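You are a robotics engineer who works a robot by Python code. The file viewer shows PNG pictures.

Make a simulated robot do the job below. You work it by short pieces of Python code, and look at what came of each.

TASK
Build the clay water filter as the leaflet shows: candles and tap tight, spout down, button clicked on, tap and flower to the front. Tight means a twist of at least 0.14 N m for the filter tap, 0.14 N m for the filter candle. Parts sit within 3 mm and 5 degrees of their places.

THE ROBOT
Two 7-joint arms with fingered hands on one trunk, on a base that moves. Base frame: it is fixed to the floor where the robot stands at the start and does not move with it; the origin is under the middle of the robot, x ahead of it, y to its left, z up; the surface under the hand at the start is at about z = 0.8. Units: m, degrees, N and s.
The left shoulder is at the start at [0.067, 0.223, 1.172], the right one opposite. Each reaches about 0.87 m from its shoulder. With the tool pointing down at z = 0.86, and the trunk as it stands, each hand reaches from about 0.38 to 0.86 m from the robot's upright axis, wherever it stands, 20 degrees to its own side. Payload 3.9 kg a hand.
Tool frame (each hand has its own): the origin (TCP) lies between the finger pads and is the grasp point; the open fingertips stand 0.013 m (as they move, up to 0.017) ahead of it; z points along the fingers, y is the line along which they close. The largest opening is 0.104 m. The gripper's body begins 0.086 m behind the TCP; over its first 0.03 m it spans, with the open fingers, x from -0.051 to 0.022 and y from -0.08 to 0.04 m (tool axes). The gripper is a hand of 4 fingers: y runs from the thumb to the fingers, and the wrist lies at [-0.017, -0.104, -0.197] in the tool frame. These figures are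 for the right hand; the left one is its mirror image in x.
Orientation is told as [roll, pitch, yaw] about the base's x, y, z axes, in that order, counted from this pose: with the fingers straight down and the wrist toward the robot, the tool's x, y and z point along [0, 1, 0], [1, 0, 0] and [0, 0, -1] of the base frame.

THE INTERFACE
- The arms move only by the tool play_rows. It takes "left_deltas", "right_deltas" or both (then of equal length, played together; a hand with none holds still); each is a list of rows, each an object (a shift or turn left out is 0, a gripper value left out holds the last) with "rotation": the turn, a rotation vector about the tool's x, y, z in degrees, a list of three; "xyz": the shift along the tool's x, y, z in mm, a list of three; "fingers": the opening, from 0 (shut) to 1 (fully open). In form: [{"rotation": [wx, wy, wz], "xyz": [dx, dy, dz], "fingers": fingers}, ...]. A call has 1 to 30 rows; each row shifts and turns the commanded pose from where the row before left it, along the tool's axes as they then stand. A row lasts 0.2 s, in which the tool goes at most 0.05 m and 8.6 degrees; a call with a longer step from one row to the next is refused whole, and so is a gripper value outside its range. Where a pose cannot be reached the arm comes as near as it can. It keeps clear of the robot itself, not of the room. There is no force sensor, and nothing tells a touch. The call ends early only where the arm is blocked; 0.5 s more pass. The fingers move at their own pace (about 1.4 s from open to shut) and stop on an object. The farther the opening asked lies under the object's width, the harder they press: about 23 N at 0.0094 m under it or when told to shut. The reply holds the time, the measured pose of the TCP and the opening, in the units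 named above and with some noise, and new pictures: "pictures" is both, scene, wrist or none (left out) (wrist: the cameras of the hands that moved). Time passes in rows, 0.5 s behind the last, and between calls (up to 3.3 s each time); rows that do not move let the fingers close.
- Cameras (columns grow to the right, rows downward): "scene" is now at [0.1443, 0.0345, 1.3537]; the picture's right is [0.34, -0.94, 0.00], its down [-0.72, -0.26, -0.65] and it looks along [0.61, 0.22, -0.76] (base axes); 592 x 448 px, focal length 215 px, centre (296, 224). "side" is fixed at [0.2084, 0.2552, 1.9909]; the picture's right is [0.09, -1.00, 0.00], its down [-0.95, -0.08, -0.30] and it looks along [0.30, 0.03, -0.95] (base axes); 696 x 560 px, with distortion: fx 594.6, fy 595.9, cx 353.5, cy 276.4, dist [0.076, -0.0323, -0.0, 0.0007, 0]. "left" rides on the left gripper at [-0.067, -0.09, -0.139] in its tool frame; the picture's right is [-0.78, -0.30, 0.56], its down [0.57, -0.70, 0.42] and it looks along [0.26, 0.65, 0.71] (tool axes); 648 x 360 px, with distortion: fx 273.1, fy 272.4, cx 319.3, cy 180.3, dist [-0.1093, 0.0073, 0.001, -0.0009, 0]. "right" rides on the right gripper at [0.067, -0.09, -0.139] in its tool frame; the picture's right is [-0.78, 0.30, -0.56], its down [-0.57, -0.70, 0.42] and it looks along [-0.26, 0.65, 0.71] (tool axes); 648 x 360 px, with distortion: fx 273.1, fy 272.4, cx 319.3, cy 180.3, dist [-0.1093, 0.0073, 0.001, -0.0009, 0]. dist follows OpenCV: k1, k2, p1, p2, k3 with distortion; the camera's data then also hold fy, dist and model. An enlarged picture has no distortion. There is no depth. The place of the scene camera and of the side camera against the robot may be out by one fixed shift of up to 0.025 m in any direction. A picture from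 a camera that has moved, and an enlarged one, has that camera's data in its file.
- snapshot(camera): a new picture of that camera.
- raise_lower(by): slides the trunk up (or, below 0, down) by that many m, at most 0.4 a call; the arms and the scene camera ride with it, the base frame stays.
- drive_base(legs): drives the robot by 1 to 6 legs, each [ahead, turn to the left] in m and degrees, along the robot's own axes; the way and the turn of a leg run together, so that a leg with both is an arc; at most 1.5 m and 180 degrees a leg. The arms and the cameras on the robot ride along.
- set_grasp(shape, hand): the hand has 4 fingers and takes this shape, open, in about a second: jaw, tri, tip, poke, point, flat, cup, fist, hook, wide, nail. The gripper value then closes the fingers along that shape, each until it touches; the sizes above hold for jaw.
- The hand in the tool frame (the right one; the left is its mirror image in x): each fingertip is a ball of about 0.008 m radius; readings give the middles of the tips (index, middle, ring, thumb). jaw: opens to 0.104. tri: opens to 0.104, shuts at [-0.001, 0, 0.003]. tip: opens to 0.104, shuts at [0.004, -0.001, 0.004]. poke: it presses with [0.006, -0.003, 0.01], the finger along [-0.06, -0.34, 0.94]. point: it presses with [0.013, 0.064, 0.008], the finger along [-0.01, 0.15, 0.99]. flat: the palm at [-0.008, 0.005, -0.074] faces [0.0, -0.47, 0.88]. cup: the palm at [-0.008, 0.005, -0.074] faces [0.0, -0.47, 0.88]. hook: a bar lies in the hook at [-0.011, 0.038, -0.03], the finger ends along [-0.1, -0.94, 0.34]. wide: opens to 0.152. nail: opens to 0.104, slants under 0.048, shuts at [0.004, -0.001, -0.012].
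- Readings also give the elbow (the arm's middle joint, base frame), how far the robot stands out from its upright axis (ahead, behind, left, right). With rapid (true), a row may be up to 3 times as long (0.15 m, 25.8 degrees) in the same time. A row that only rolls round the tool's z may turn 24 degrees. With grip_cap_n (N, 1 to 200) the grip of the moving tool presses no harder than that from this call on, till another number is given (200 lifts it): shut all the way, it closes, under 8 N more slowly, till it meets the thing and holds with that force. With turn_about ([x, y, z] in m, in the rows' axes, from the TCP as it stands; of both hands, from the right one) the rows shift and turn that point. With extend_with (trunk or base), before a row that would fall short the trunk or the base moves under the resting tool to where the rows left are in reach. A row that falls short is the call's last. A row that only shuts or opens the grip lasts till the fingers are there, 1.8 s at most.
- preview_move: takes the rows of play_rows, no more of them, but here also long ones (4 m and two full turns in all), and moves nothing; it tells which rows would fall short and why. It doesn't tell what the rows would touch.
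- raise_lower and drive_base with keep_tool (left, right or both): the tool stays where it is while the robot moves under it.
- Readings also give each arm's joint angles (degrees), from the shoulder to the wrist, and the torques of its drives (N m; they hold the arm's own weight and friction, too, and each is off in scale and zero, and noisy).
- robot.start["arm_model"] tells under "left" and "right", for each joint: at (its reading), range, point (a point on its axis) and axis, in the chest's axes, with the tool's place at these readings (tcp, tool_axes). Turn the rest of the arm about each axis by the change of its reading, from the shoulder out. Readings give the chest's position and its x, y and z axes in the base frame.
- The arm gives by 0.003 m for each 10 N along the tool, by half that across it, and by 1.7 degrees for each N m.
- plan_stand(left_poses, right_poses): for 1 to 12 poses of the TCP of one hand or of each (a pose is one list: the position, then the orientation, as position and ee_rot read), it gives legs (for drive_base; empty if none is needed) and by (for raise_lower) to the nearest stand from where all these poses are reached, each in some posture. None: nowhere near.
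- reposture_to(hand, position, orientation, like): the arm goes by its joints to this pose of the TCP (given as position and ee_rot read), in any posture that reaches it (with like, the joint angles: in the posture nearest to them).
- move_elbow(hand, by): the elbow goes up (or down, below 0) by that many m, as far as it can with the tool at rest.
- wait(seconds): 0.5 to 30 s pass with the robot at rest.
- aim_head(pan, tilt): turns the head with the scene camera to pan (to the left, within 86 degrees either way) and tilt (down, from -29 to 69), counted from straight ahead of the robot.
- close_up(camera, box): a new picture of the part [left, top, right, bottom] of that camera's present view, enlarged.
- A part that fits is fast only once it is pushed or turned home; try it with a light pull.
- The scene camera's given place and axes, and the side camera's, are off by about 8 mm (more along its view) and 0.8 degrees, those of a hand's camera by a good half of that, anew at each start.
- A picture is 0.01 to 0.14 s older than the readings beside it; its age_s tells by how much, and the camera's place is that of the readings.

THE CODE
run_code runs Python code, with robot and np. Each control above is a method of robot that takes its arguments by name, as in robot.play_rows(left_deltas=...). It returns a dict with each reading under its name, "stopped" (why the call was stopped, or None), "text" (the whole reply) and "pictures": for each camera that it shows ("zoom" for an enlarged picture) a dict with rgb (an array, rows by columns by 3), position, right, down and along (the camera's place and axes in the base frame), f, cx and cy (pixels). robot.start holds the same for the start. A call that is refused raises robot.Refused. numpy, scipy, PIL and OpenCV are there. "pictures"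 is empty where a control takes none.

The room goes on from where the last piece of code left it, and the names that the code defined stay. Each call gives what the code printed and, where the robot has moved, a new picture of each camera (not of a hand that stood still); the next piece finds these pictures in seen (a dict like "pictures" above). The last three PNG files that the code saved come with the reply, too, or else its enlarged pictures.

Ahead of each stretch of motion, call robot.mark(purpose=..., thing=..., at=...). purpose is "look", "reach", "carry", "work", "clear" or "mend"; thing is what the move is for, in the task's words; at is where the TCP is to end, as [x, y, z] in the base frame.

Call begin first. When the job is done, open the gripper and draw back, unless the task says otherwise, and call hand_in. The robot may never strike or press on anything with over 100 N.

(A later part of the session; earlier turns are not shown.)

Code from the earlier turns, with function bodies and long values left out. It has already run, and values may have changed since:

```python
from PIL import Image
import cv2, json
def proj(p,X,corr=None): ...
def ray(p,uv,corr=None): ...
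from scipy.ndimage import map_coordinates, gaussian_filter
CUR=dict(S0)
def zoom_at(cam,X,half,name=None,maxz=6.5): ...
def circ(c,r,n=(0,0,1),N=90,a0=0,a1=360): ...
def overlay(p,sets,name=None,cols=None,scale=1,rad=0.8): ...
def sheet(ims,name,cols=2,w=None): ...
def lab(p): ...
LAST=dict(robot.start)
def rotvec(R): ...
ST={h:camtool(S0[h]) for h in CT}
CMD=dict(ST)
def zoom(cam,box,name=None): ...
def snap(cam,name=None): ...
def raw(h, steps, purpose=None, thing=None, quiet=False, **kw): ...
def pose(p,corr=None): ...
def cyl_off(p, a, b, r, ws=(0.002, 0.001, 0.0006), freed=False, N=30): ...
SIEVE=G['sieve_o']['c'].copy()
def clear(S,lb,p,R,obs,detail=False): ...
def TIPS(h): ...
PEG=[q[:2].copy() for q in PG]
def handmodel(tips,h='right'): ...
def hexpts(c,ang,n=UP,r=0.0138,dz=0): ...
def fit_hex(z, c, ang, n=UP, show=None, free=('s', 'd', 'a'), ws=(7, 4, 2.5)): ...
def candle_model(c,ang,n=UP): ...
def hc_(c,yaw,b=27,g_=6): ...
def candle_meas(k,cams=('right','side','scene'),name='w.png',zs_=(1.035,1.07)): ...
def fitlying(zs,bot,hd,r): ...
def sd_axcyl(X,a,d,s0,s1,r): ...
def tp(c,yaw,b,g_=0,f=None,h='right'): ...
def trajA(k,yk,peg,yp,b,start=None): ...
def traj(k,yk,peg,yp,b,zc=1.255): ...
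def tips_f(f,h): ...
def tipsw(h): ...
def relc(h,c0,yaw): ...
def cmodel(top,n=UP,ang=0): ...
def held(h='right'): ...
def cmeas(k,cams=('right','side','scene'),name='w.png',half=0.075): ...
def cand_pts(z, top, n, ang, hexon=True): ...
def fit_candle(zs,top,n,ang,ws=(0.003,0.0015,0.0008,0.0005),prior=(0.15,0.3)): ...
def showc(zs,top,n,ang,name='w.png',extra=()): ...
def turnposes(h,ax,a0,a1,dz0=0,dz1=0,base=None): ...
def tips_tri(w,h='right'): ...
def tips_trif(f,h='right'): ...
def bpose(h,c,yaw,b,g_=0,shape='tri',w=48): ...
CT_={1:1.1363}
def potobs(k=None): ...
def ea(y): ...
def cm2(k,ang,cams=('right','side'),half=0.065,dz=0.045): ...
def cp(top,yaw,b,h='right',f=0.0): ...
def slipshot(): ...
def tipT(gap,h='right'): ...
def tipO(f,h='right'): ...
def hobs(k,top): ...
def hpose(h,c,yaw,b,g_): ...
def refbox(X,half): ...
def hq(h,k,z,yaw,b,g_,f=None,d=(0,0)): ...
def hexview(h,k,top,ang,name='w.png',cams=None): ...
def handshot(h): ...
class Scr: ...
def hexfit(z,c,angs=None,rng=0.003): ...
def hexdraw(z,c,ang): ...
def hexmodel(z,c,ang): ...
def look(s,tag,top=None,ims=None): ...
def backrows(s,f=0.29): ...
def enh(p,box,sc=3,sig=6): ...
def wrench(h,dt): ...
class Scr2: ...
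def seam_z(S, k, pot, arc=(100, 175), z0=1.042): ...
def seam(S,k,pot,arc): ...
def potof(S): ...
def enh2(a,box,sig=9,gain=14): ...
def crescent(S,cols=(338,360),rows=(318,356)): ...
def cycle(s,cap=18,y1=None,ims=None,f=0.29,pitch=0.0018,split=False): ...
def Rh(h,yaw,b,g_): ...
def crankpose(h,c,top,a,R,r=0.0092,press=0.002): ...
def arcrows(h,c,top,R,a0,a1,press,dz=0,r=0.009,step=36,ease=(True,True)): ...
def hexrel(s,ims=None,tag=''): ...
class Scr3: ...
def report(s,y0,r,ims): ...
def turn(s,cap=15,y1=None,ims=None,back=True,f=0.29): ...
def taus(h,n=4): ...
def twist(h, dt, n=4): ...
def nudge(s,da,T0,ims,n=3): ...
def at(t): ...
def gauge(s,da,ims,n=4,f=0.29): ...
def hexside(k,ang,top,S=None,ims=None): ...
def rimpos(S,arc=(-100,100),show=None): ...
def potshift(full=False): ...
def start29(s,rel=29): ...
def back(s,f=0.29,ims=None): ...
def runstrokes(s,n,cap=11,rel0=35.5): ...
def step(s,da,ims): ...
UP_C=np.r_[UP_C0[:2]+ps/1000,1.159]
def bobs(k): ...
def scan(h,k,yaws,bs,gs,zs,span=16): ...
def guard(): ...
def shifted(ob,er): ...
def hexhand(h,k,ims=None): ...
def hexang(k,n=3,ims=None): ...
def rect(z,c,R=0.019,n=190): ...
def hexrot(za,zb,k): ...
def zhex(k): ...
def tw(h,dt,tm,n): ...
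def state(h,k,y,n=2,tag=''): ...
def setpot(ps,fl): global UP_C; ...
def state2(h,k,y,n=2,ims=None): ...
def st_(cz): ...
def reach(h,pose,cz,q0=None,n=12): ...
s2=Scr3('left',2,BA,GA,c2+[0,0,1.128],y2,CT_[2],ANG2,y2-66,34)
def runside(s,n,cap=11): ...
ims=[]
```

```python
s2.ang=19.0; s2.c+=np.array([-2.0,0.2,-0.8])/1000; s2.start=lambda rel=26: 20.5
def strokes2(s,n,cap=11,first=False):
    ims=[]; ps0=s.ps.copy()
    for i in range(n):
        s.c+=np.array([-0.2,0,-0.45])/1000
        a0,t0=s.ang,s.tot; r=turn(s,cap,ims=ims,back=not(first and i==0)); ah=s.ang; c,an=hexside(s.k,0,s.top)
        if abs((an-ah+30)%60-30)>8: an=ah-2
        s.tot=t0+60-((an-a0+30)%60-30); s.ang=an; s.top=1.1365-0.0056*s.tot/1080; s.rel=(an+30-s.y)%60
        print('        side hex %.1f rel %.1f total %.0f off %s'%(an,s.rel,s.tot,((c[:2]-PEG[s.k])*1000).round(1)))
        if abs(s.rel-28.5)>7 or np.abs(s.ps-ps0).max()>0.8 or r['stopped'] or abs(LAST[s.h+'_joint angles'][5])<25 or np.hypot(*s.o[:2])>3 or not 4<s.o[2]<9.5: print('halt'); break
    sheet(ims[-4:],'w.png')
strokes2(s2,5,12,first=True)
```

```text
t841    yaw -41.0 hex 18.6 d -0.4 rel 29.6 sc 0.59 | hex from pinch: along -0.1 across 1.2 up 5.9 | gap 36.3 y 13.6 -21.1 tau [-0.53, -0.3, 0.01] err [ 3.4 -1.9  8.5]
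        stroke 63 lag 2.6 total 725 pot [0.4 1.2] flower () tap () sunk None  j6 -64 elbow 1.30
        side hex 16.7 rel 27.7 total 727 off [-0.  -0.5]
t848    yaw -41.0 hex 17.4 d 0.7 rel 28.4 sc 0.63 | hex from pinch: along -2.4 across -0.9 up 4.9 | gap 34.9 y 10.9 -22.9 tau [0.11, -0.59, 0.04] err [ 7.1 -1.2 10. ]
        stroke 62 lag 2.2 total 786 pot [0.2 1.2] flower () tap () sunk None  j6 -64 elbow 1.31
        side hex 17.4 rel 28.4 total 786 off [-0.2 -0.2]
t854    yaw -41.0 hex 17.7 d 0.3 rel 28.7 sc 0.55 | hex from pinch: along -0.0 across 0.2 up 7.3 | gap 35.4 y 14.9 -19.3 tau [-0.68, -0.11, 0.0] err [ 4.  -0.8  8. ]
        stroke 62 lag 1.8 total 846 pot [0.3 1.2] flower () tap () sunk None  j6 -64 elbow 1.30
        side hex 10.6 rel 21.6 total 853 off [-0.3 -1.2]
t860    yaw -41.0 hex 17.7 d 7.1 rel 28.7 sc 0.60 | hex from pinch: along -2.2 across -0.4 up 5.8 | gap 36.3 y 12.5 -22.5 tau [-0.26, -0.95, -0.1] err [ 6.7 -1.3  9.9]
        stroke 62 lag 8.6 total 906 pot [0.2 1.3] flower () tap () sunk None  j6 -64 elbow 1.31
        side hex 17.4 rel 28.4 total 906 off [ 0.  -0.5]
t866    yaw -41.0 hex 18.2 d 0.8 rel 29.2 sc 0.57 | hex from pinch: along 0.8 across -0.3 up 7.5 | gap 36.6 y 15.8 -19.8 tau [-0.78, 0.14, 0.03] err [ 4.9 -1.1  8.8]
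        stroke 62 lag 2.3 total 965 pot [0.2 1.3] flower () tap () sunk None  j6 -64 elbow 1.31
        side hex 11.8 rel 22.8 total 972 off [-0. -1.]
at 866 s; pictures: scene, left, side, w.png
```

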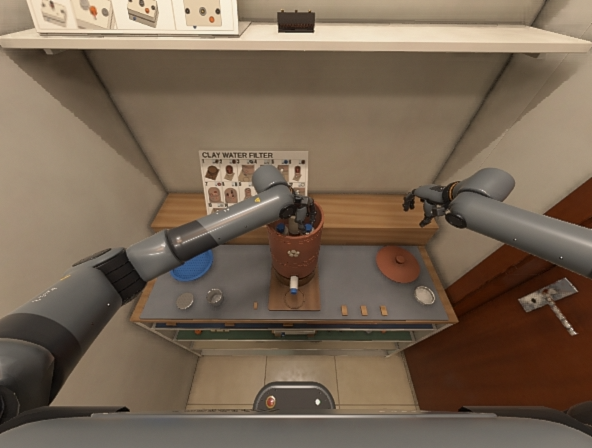

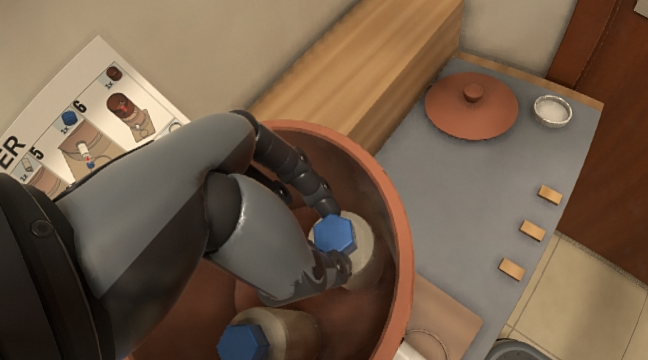

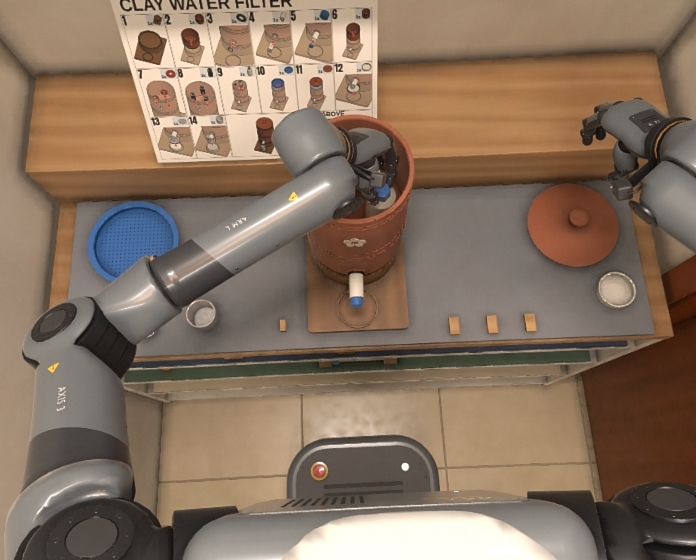

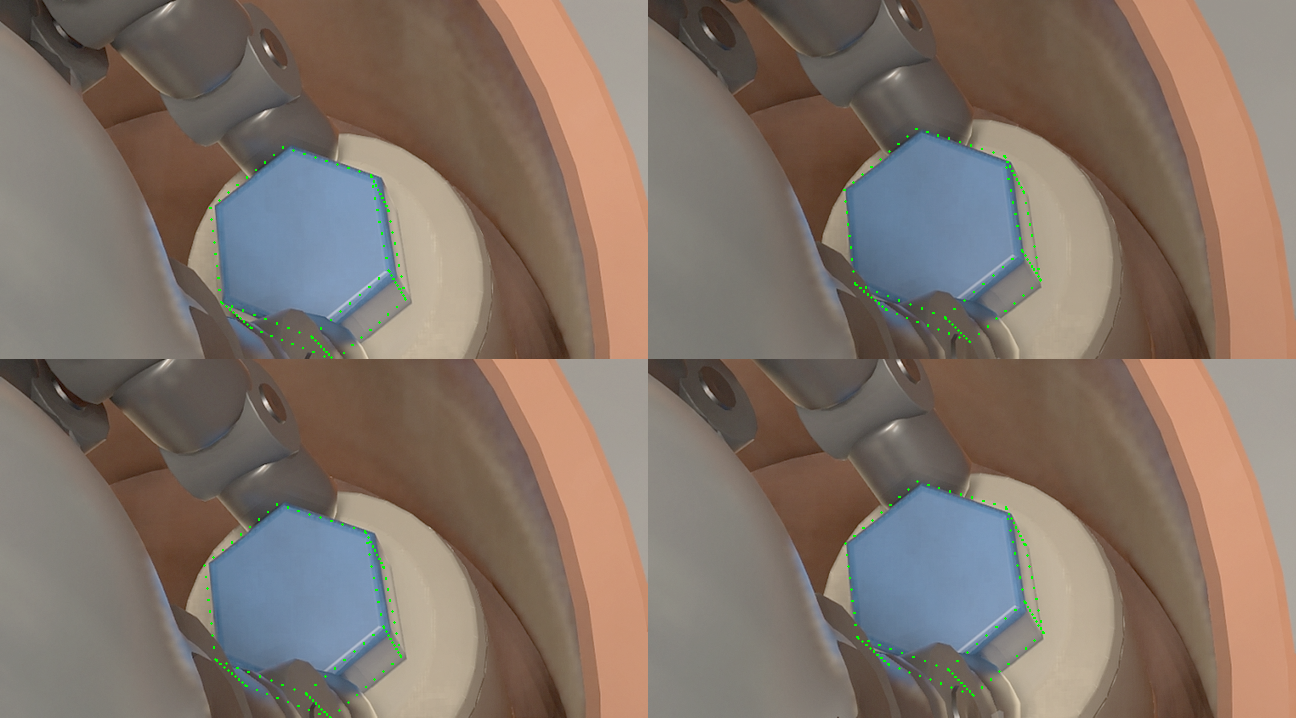

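```python
s2.ang=17.5; s2.tot=966.5; s2.c+=np.array([0.3,0,0.2])/1000
strokes2(s2,1,13); ims=[]
if 24<s2.rel<38 or s2.rel<24:
    s2.ang=np.clip(s2.ang,17,26); s2.c+=np.array([-0.2,0,-0.4])/1000; ys=s2.ang+4; s2.start=lambda rel=26: ys
    turn(s2,20,y1=ys-38,ims=ims)
    for da in (10,8,6):
        if s2.rel>39: break
        step(s2,da,ims)
    sheet(ims,'w.png')
```

```text
t872    yaw -41.0 hex 18.3 d 0.8 rel 29.3 sc 0.53 | hex from pinch: along -2.6 across -0.2 up 6.8 | gap 36.0 y 12.2 -22.5 tau [-0.4, -0.88, -0.05] err [ 6.  -2.8  9.7]
        stroke 62 lag 2.3 total 1026 pot [0.1 1.3] flower () tap () sunk None  j6 -63 elbow 1.31
        side hex 14.5 rel 25.5 total 1029 off [-0.3 -0.6]
t877    yaw -17.0 hex 47.3 d -29.7 rel 34.3 sc 0.55 | hex from pinch: along -0.6 across 0.0 up 7.9 | gap 35.6 y 14.2 -20.1 tau [-0.74, -0.03, 0.04] err [ 4.8 -0.9  9. ]
        stroke 38 lag 8.3 total 1059 pot [0.2 1.3] flower () tap () sunk None  j6 -70 elbow 1.29
t878    yaw -27.0 hex 32.7 d -14.6 rel 29.7 sc 0.59 | hex from pinch: along -0.2 across 0.3 up 6.3 | gap 34.9 y 13.8 -20.1 tau [-0.54, 0.0, -0.01] err [ 4.7 -1.1 10.5]
        stroke 10 lag -4.6 total 1074 pot [0.2 1.3] flower () tap () sunk None  j6 -66 elbow 1.30
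t879    yaw -35.0 hex 25.0 d -7.7 rel 30.0 sc 0.60 | hex from pinch: along -0.4 across 0.0 up 6.7 | gap 34.9 y 13.8 -20.1 tau [-0.54, 0.11, -0.08] err [ 4.8 -0.4 10.2]
        stroke 8 lag 0.3 total 1081 pot [0.2 1.3] flower () tap () sunk None  j6 -64 elbow 1.30
t880    yaw -41.0 hex 24.8 d -0.3 rel 35.8 sc 0.61 | hex from pinch: along 0.0 across -0.1 up 7.2 | gap 35.4 y 14.0 -20.1 tau [-0.41, 0.12, -0.21] err [ 4.3 -1.3  9.6]
        stroke 6 lag 5.7 total 1082 pot [0.2 1.3] flower () tap () sunk None  j6 -63 elbow 1.31
at 880 s; pictures: scene, left, side, w.png
```

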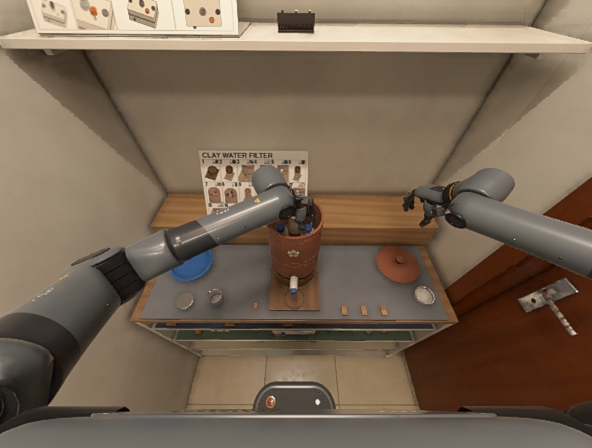

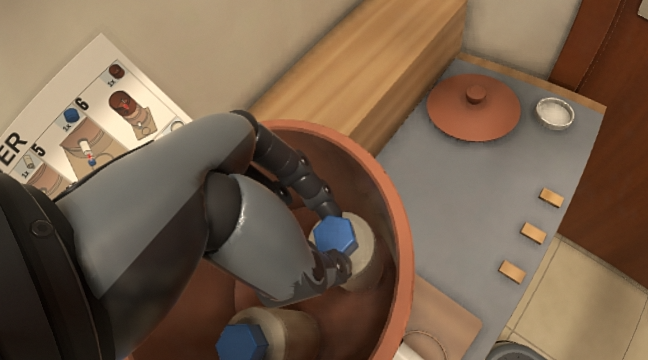

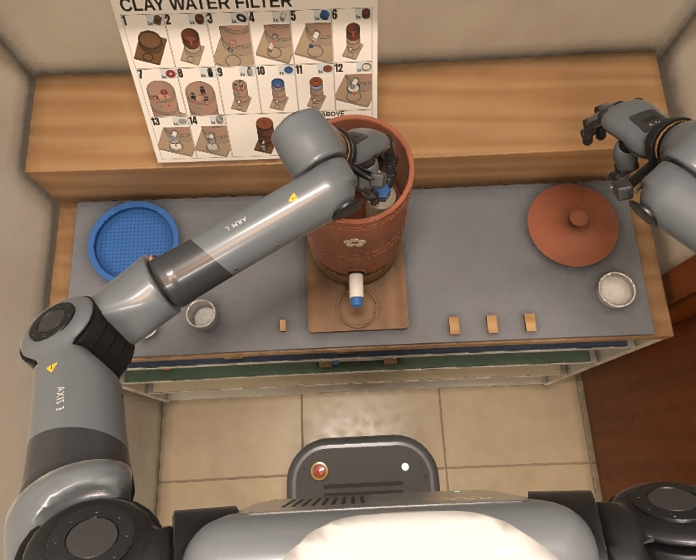

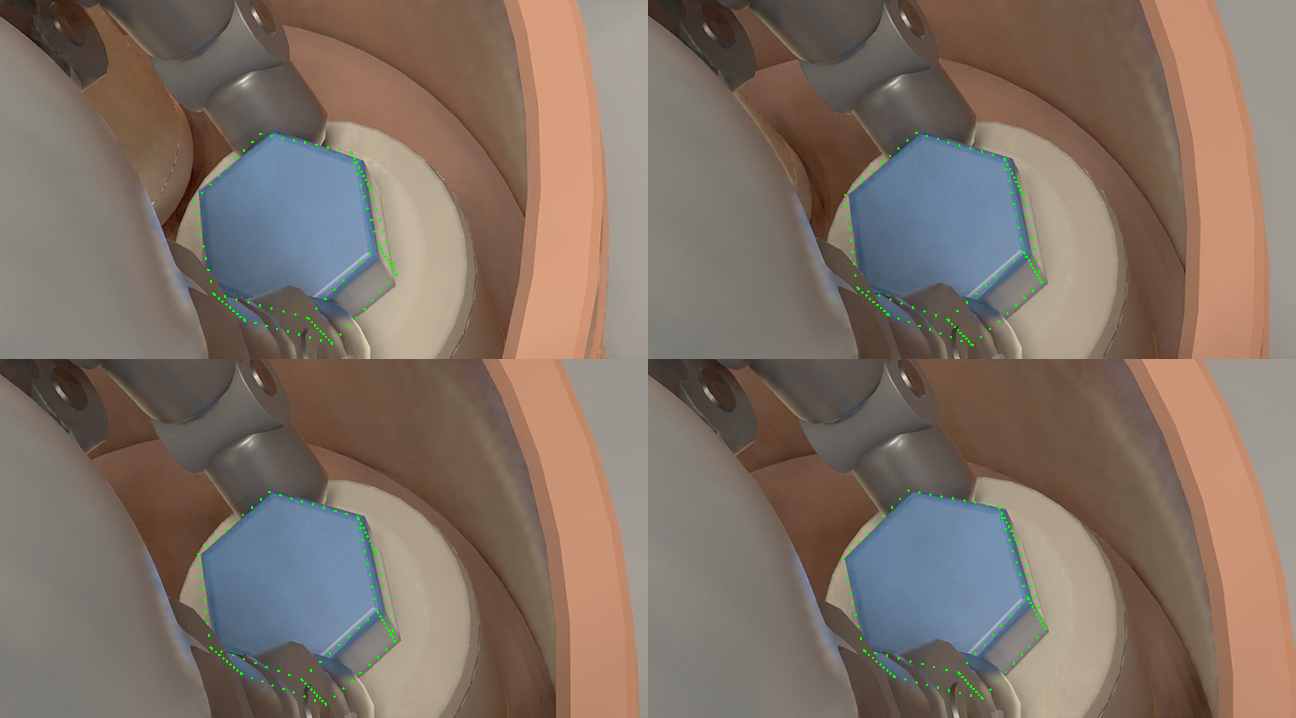

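```python
S_,lb_=handmodel(TIPS('left'),'left'); er=ST['left'][0]-CMD['left'][0]; s2.top=1.1309; CT_[2]=1.1309
for y in (-41,-46,-51,-55):
    p_,R_=s2.pose(y); ob=hobs(2,s2.top); ob.pop('body2'); print(y,clear(S_,lb_,p_+er,R_,ob,True))
ims=[]; step(s2,5,ims); print(TIPS('left')[[0,3]].round(1).tolist())
if s2.rel<42.5: step(s2,4,ims); print(TIPS('left')[[0,3]].round(1).tolist())
TL=taus('left',4); print(TL.mean(0).round(2),potshift(True)[1:],rotvec(ST['left'][1]@CMD['left'][1].T).round(2)); sheet(ims,'w.png')
```

```text
-41 (np.float64(11.4), 'wall', 'iPIP')
-46 (np.float64(8.4), 'wall', 'iPIP')
-51 (np.float64(5.6), 'wall', 'iPIP')
-55 (np.float64(3.4), 'wall', 'iPIP')
t881    yaw -46.0 hex 22.2 d -2.5 rel 38.2 sc 0.62 | hex from pinch: along 0.6 across -0.9 up 6.3 | gap 34.6 y 14.0 -19.6 tau [-0.3, 0.0, -0.22] err [ 4.7  0.8 10.5]
        stroke 5 lag 2.5 total 1084 pot [0.2 1.3] flower () tap () sunk None  j6 -62 elbow 1.31
[[-8.4, 14.0, 4.1], [-0.3, -19.6, 3.6]]
t882    yaw -50.0 hex 25.2 d 3.0 rel 45.2 sc 0.61 | hex from pinch: along 1.0 across -1.2 up 5.7 | gap 35.3 y 14.0 -20.5 tau [-0.26, -0.02, -0.36] err [ 5.3 -0.5 11.1]
        stroke 4 lag 7.0 total 1081 pot [0.2 1.3] flower () tap () sunk None  j6 -62 elbow 1.32
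[[-8.4, 14.0, 4.1], [-1.3, -20.5, 2.4]]
[13.66  2.28  5.23  4.19 -0.26  0.01 -0.34] (array([0.1765, 1.2776]), (-13.1, 0.1, 0.92), (-3.5, 2.3, 0.99)) [-0.39 -0.49  0.75]
at 884 s; pictures: scene, left, side, w.png
```

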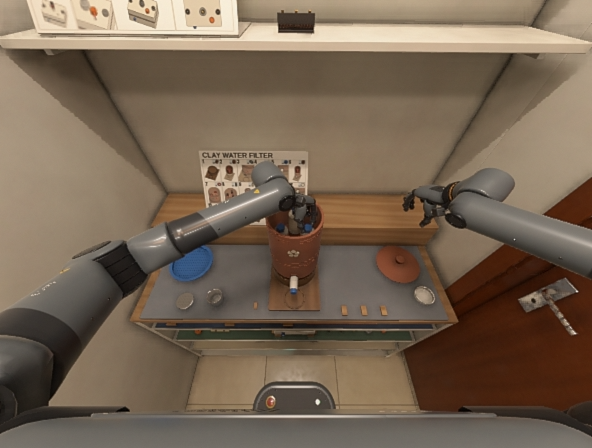

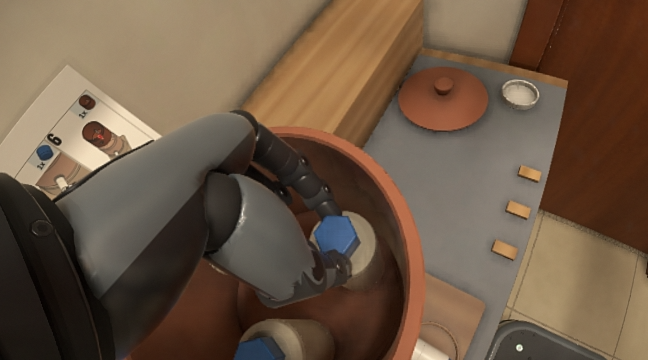

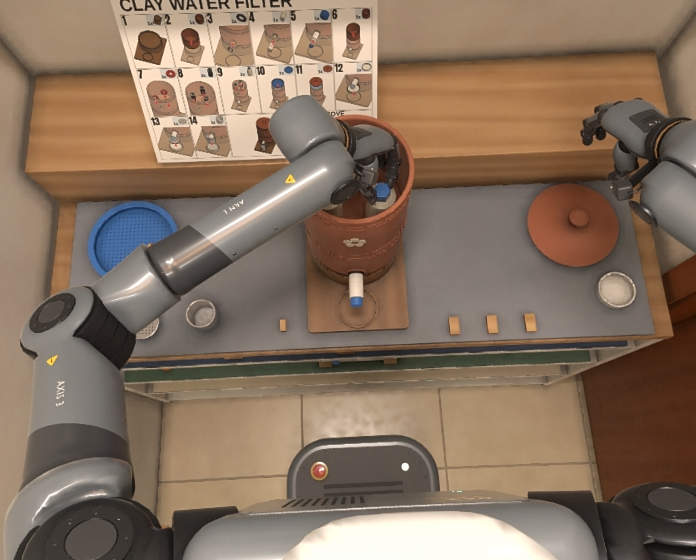

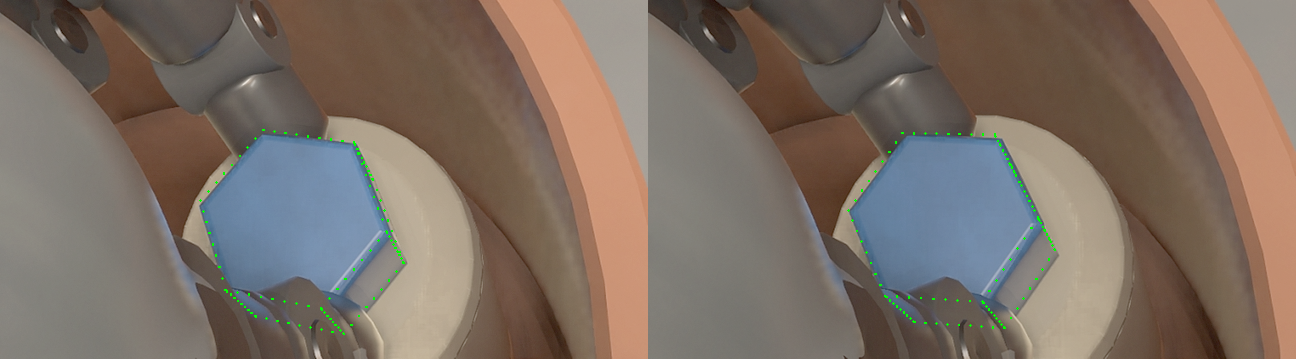

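```python
r=raw('left',[(None,None,0.30)],'clear','filter candle',quiet=True); TU=taus('left',4); print(TU.mean(0).round(2),rotvec(ST['left'][1]@CMD['left'][1].T).round(2))
print(twist('left',TL.mean(0)-TU.mean(0),5)); S,ps,fl,tp_=potshift(True); print(ps,fl,tp_,setpot(ps,fl))
ims=[]; hexrel(s2,ims,'open'); print(hexang(2,ims=ims)); sheet(ims,'w.png')
```

```text
[15.83  2.43  7.38  4.68 -0.55  0.58  0.13] [-0.25 -0.21 -0.11]
(array([-1.2,  0.3, -4.1]), -0.451, 0.052, 0.85)
[0.1698 1.283 ] (-13.2, 0.1, 0.92) (-3.5, 2.4, 0.99) -1.6920713973075883
open    yaw -50.0 hex 25.3 d 0.0 rel 45.3 sc 0.70 | hex from pinch: along 1.0 across -0.2 up 7.4 | gap 48.9 y 22.8 -25.4 tau [-0.57, 0.58, 0.14] err [3.5 0.9 9.4]
(array([-0.0214, -0.0412,  1.1309]), [26.0, 26.0, 26.1])
at 887 s; pictures: scene, left, side, w.png
```

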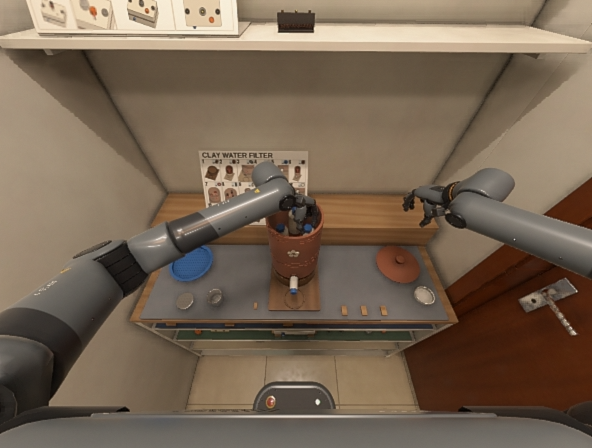

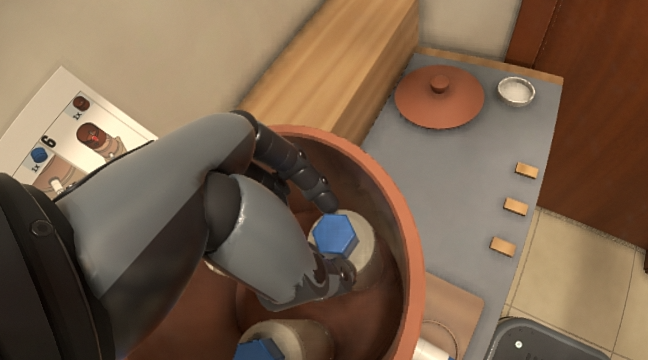

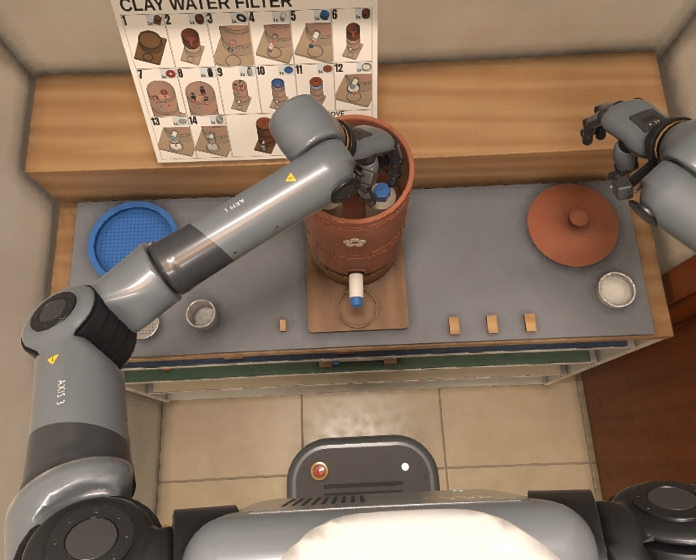

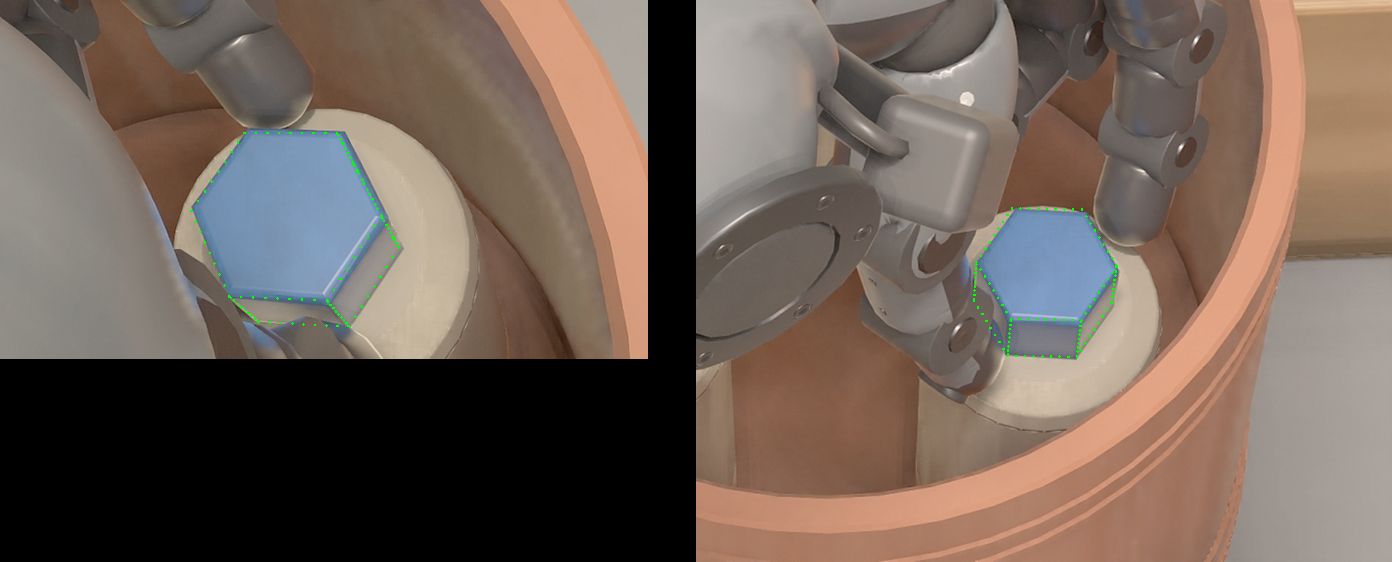

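```python
F_=zoom_at('side',np.array([-0.11,0.0,0.96]),0.12); G_=zoom_at('scene',np.array([-0.10,0.0,0.98]),0.16)
def meridian(a,r=0.0925,c=None,z0=0.9,z1=1.159):
    c=UP_C if c is None else c; return np.array([[c[0]+r*np.cos(np.radians(a)),c[1]+r*np.sin(np.radians(a)),z] for z in np.linspace(z0,z1,40)])
ln=np.array([[u,0.0001,0.927+0.0] for u in np.linspace(-0.17,-0.09,30)]); ln2=np.array([[u,0.0003,0.826] for u in np.linspace(-0.2,-0.09,30)])
sheet([overlay(x,[meridian(180),ln,ln2,circ(np.array([-0.1319,0.0006,0.8299]),0.0406,(0,0,1),60)]) for x in (F_,G_)],'w.png')
```

```text
at 887 s; pictures: w.png
```

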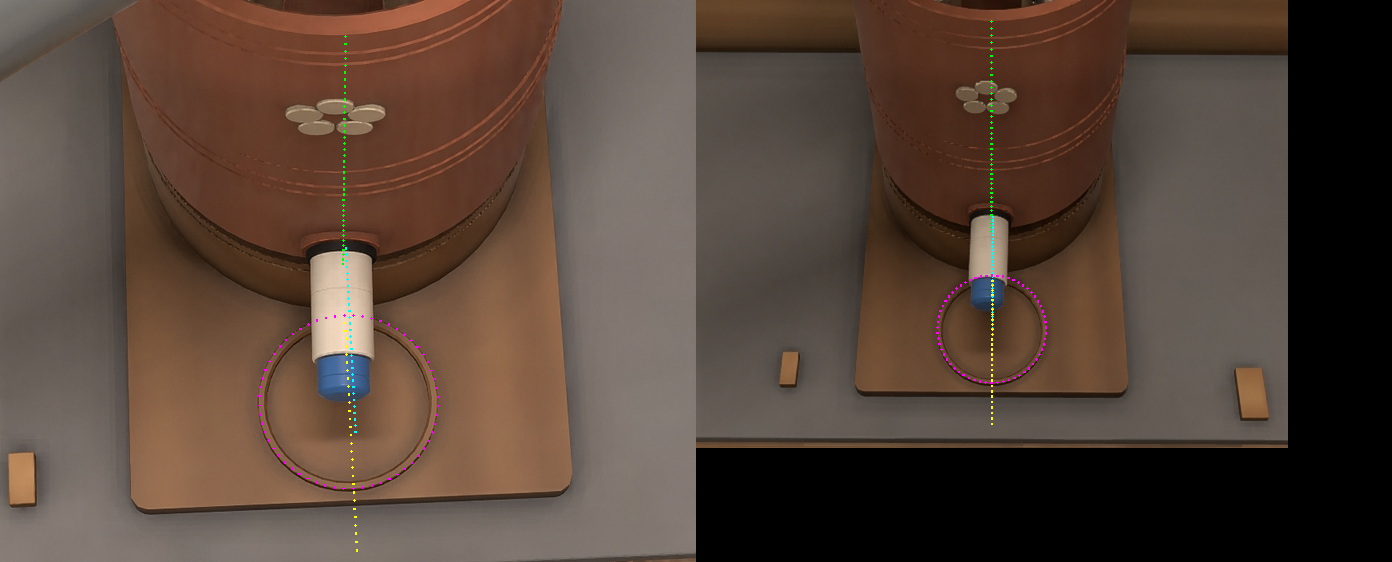

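```python
def tapfit(show=None):
    out=[]; ims=[]
    for cam in ('side','scene'):
        z=zoom_at(cam,np.array([-0.125,0.002,0.927]),0.045,maxz=7); a=np.array([-0.100,0.002,0.927]); b=np.array([-0.135,0.003,0.927])
        s_,x,E=cyl_off(z,a,b,0.0125,freed=True); va,vb=a[1]+s_[1]*x[0]/1000,b[1]+s_[1]*x[1]/1000; out.append((cam,round(va*1000,2),round(vb*1000,2),round(np.degrees((va-vb)/0.035),2),len(E))); ims.append(overlay(z,[E]))
    if show is not None: show+=ims
    return out
def flowerfit(show=None):
    out=[]
    for cam in ('side','scene'):
        z=zoom_at(cam,np.array([-0.09,0.002,1.09]),0.035,maxz=7); L=lab(z); a=L[...,1]; m=(a<np.median(a)-0.55*(np.median(a)-np.percentile(a,1))).astype(np.uint8); m=cv2.morphologyEx(m,cv2.MORPH_OPEN,np.ones((5,5),np.uint8))
        uv0=proj(z,np.array([[-0.09,0.003,1.09]]))[0]; yy,xx=np.nonzero(m); k=z['f']/np.linalg.norm(pose(z)[1]-[-0.09,0,1.09]); sel=np.hypot(xx-uv0[0],yy-uv0[1])<0.026*k; uv=np.array([xx[sel].mean(),yy[sel].mean()])
        t,d=ray(z,uv); d=d[0]; X=t+d*((UP_C[0]-0.094)-t[0])/d[0]; out.append((cam,(X*1000).round(1).tolist()))
        if show is not None: show.append(overlay(z,[uv[None],np.c_[xx[sel],yy[sel]][::40]],cols=['red','lime']))
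    return out
ims=[]; print(tapfit(ims)); print(flowerfit(ims)); sheet(ims,'w.png')
```

```text
[('side', np.float64(2.23), np.float64(3.3), np.float64(-1.75), 30), ('scene', np.float64(1.93), np.float64(2.99), np.float64(-1.73), 30)]
code298:12: RuntimeWarning: Mean of empty slice.
  uv0=proj(z,np.array([[-0.09,0.003,1.09]]))[0]; yy,xx=np.nonzero(m); k=z['f']/np.linalg.norm(pose(z)[1]-[-0.09,0,1.09]); sel=np.hypot(xx-uv0[0],yy-uv0[1])<0.026*k; uv=np.array([xx[sel].mean(),yy[sel].mean()])
numpy/_core/_methods.py:144: RuntimeWarning: invalid value encountered in scalar divide
  ret = ret.dtype.type(ret / rcount)
[('side', [-89.8, 4.8, 1086.4]), ('scene', [nan, nan, nan])]
at 887 s; pictures: w.png
```

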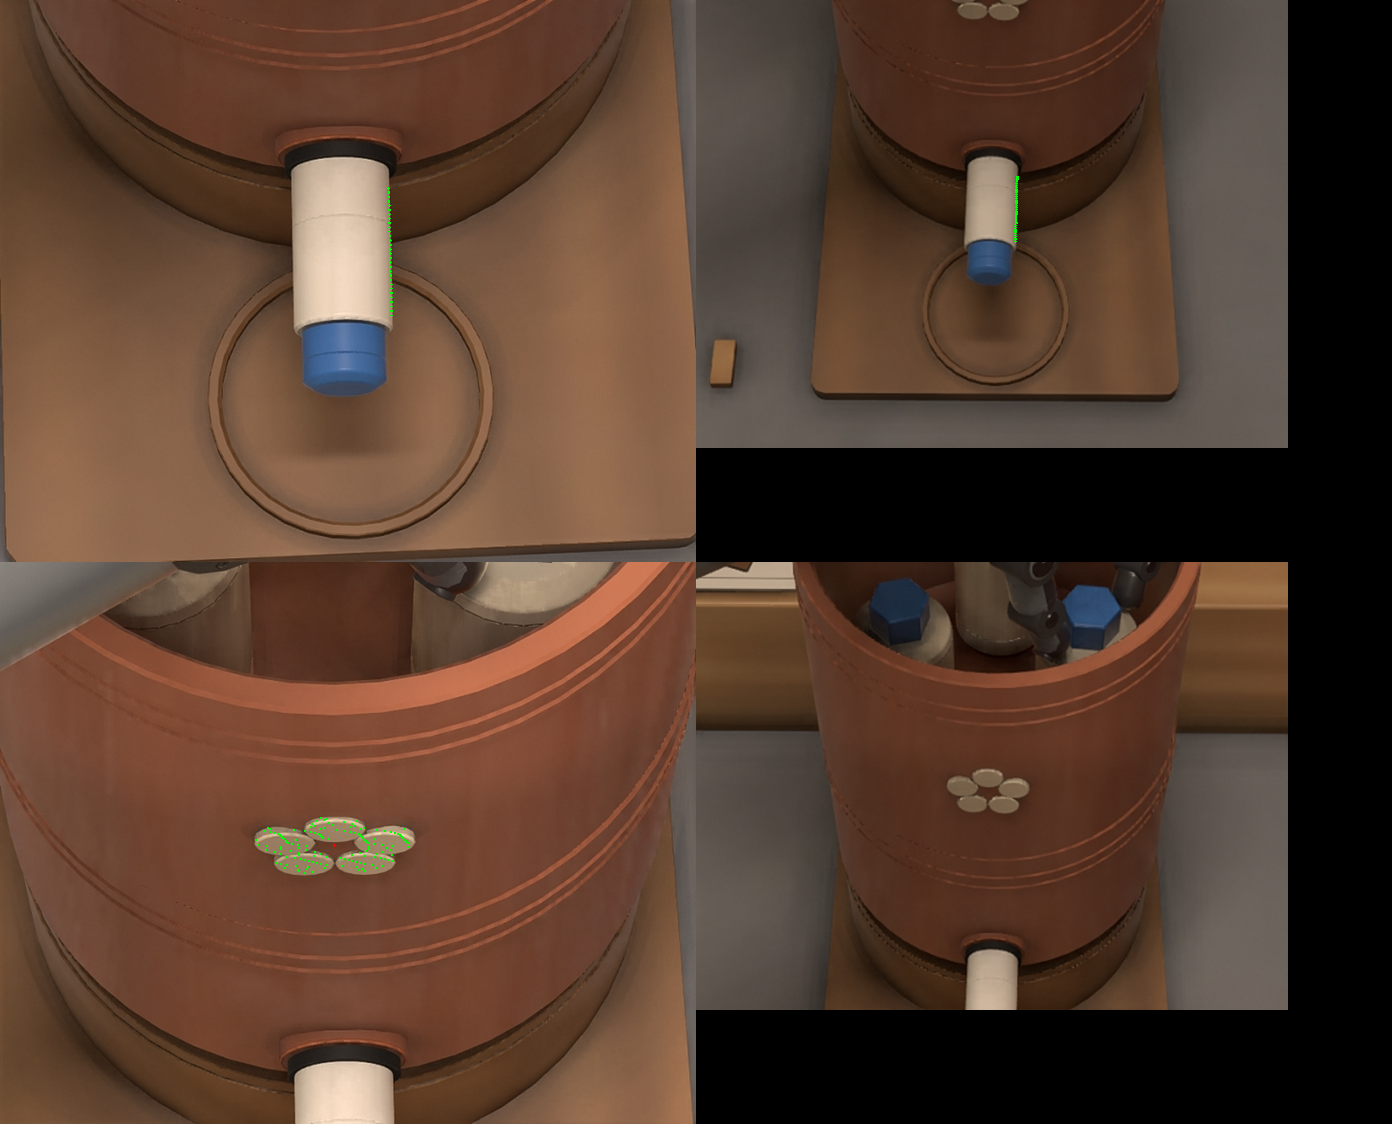

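```python
def prof(z,A,B,n=400,band=None):
    X=np.linspace(A,B,n); L=lab(z).astype(np.float32); acc=0
    for o in (band if band is not None else [np.zeros(3)]):
        uv=proj(z,X+o).astype(np.float32); acc=acc+cv2.remap(L,uv[None,:,0],uv[None,:,1],cv2.INTER_LINEAR)[0]
    return X,acc/(len(band) if band is not None else 1)
def edgeat(z,A,B,band=None,sig=4):
    X,p=prof(z,A,B,200,band); g=np.linalg.norm(np.gradient(gaussian_filter(p,(sig,0)),axis=0),axis=1); g[:8]=0; g[-8:]=0; return X[g.argmax()],g.max()
def tapv():
    z=zoom_at('side',np.array([-0.125,0.002,0.927]),0.045,maxz=7); band=[np.array([d,0,0]) for d in np.linspace(-0.003,0.003,7)]; o=[]
    for u in (-0.102,-0.115,-0.128):
        a=edgeat(z,[u,0.010,0.927],[u,0.024,0.927],band)[0][1]; b=edgeat(z,[u,-0.005,0.927],[u,-0.019,0.927],band)[0][1]; o.append((u,round((a+b)*500,2),round((a-b)*500,2)))
    return o
print(tapv())
z=zoom_at('side',np.array([-0.02,0,0.9]),0.14); ims=[]
def silo(cam,c,r,z0,z1,w=0.004):
    z=zoom_at(cam,np.r_[c,(z0+z1)/2],0.12); R,t=pose(z); out=[]; E=[]
    for sg in (1,-1):
        d=t[:2]-c; D=np.linalg.norm(d); a=np.arctan2(d[1],d[0])+sg*np.arccos(r/D); n=np.array([np.cos(a),np.sin(a),0]); m=np.r_[c,(z0+z1)/2]+n*r
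        band=[np.array([0,0,x]) for x in np.linspace(-(z1-z0)/2,(z1-z0)/2,15)]; X,g=edgeat(z,m-n*w,m+n*w,band,6); out.append((n[:2].round(2).tolist(),round((X-m)@n*1000,2),round(float(g),2))); E+=[X+b for b in band]
    ims.append(overlay(z,[np.array(E)])); return out
c_=np.array([0.0032,0.0001])
for cam in ('side','scene'):
    for nm,z0,z1 in (('upper',1.05,1.11),('lower top',0.975,0.995),('lower bot',0.905,0.95)):
        print(cam,nm,silo(cam,c_,0.092,z0,z1))
for nm,z0,z1 in (('upper',1.05,1.11),('lower top',0.975,0.995),('lower bot',0.905,0.95)):
    try: print('right',nm,silo('right',c_,0.092,z0,z1))
    except Exception as e: print(e)
sheet(ims[:6],'w.png')
```

```text
[(-0.102, np.float64(2.78), np.float64(12.99)), (-0.115, np.float64(3.2), np.float64(12.99)), (-0.128, np.float64(3.56), np.float64(12.99))]
side upper [([-0.26, -0.96], np.float64(-1.27), 0.65), ([-0.17, 0.99], np.float64(1.59), 0.03)]
side lower top [([-0.26, -0.96], np.float64(0.7), 0.61), ([-0.17, 0.99], np.float64(0.26), 0.55)]
side lower bot [([-0.26, -0.96], np.float64(0.58), 0.24), ([-0.17, 0.99], np.float64(-0.26), 0.68)]
scene upper [([-0.2, -0.98], np.float64(-1.19), 0.28), ([-0.2, 0.98], np.float64(0.74), 0.26)]
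scene lower top [([-0.2, -0.98], np.float64(0.82), 0.42), ([-0.2, 0.98], np.float64(0.14), 0.27)]
scene lower bot [([-0.2, -0.98], np.float64(0.1), 0.29), ([-0.2, 0.98], np.float64(-0.38), 0.34)]
right upper [([0.82, -0.57], np.float64(1.31), 1.22), ([-1.0, 0.07], np.float64(-4.0), 0.0)]
right lower top [([0.82, -0.57], np.float64(2.43), 0.5), ([-1.0, 0.07], np.float64(-4.0), 0.0)]
right lower bot [([0.82, -0.57], np.float64(1.87), 1.09), ([-1.0, 0.07], np.float64(-4.0), 0.0)]
at 887 s; pictures: w.png
```

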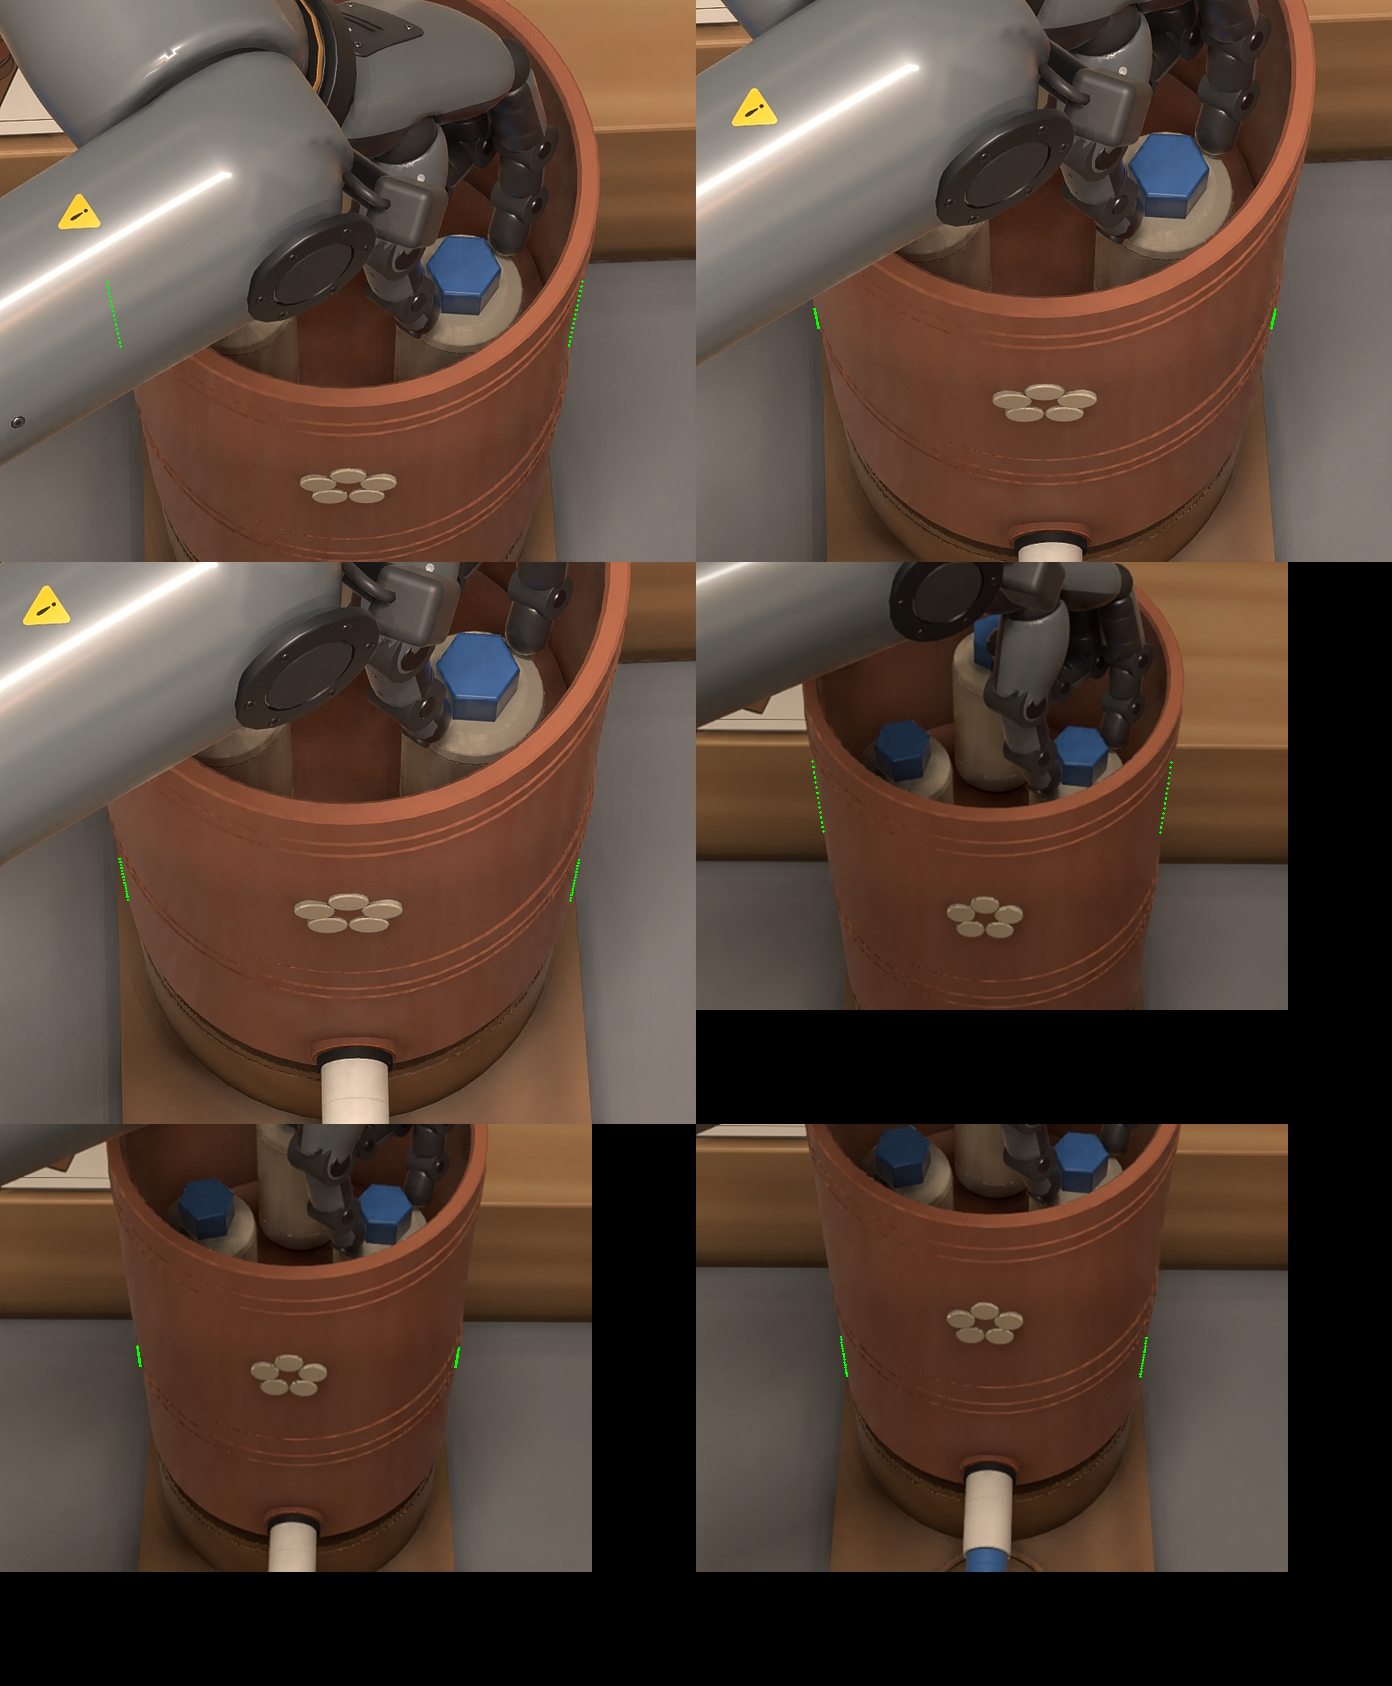

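```python
CUR['side']=snap('side')
a=zoom('side',[225,55,385,165]); b=zoom('side',[140,105,260,170]); c=zoom('side',[285,55,385,125]); d=zoom_at('scene',SIEVE,0.11)
sheet([Image.fromarray(x['rgb']) for x in (a,b,c,d)],'w.png')
```

```text
at 887 s; pictures: w.png
```

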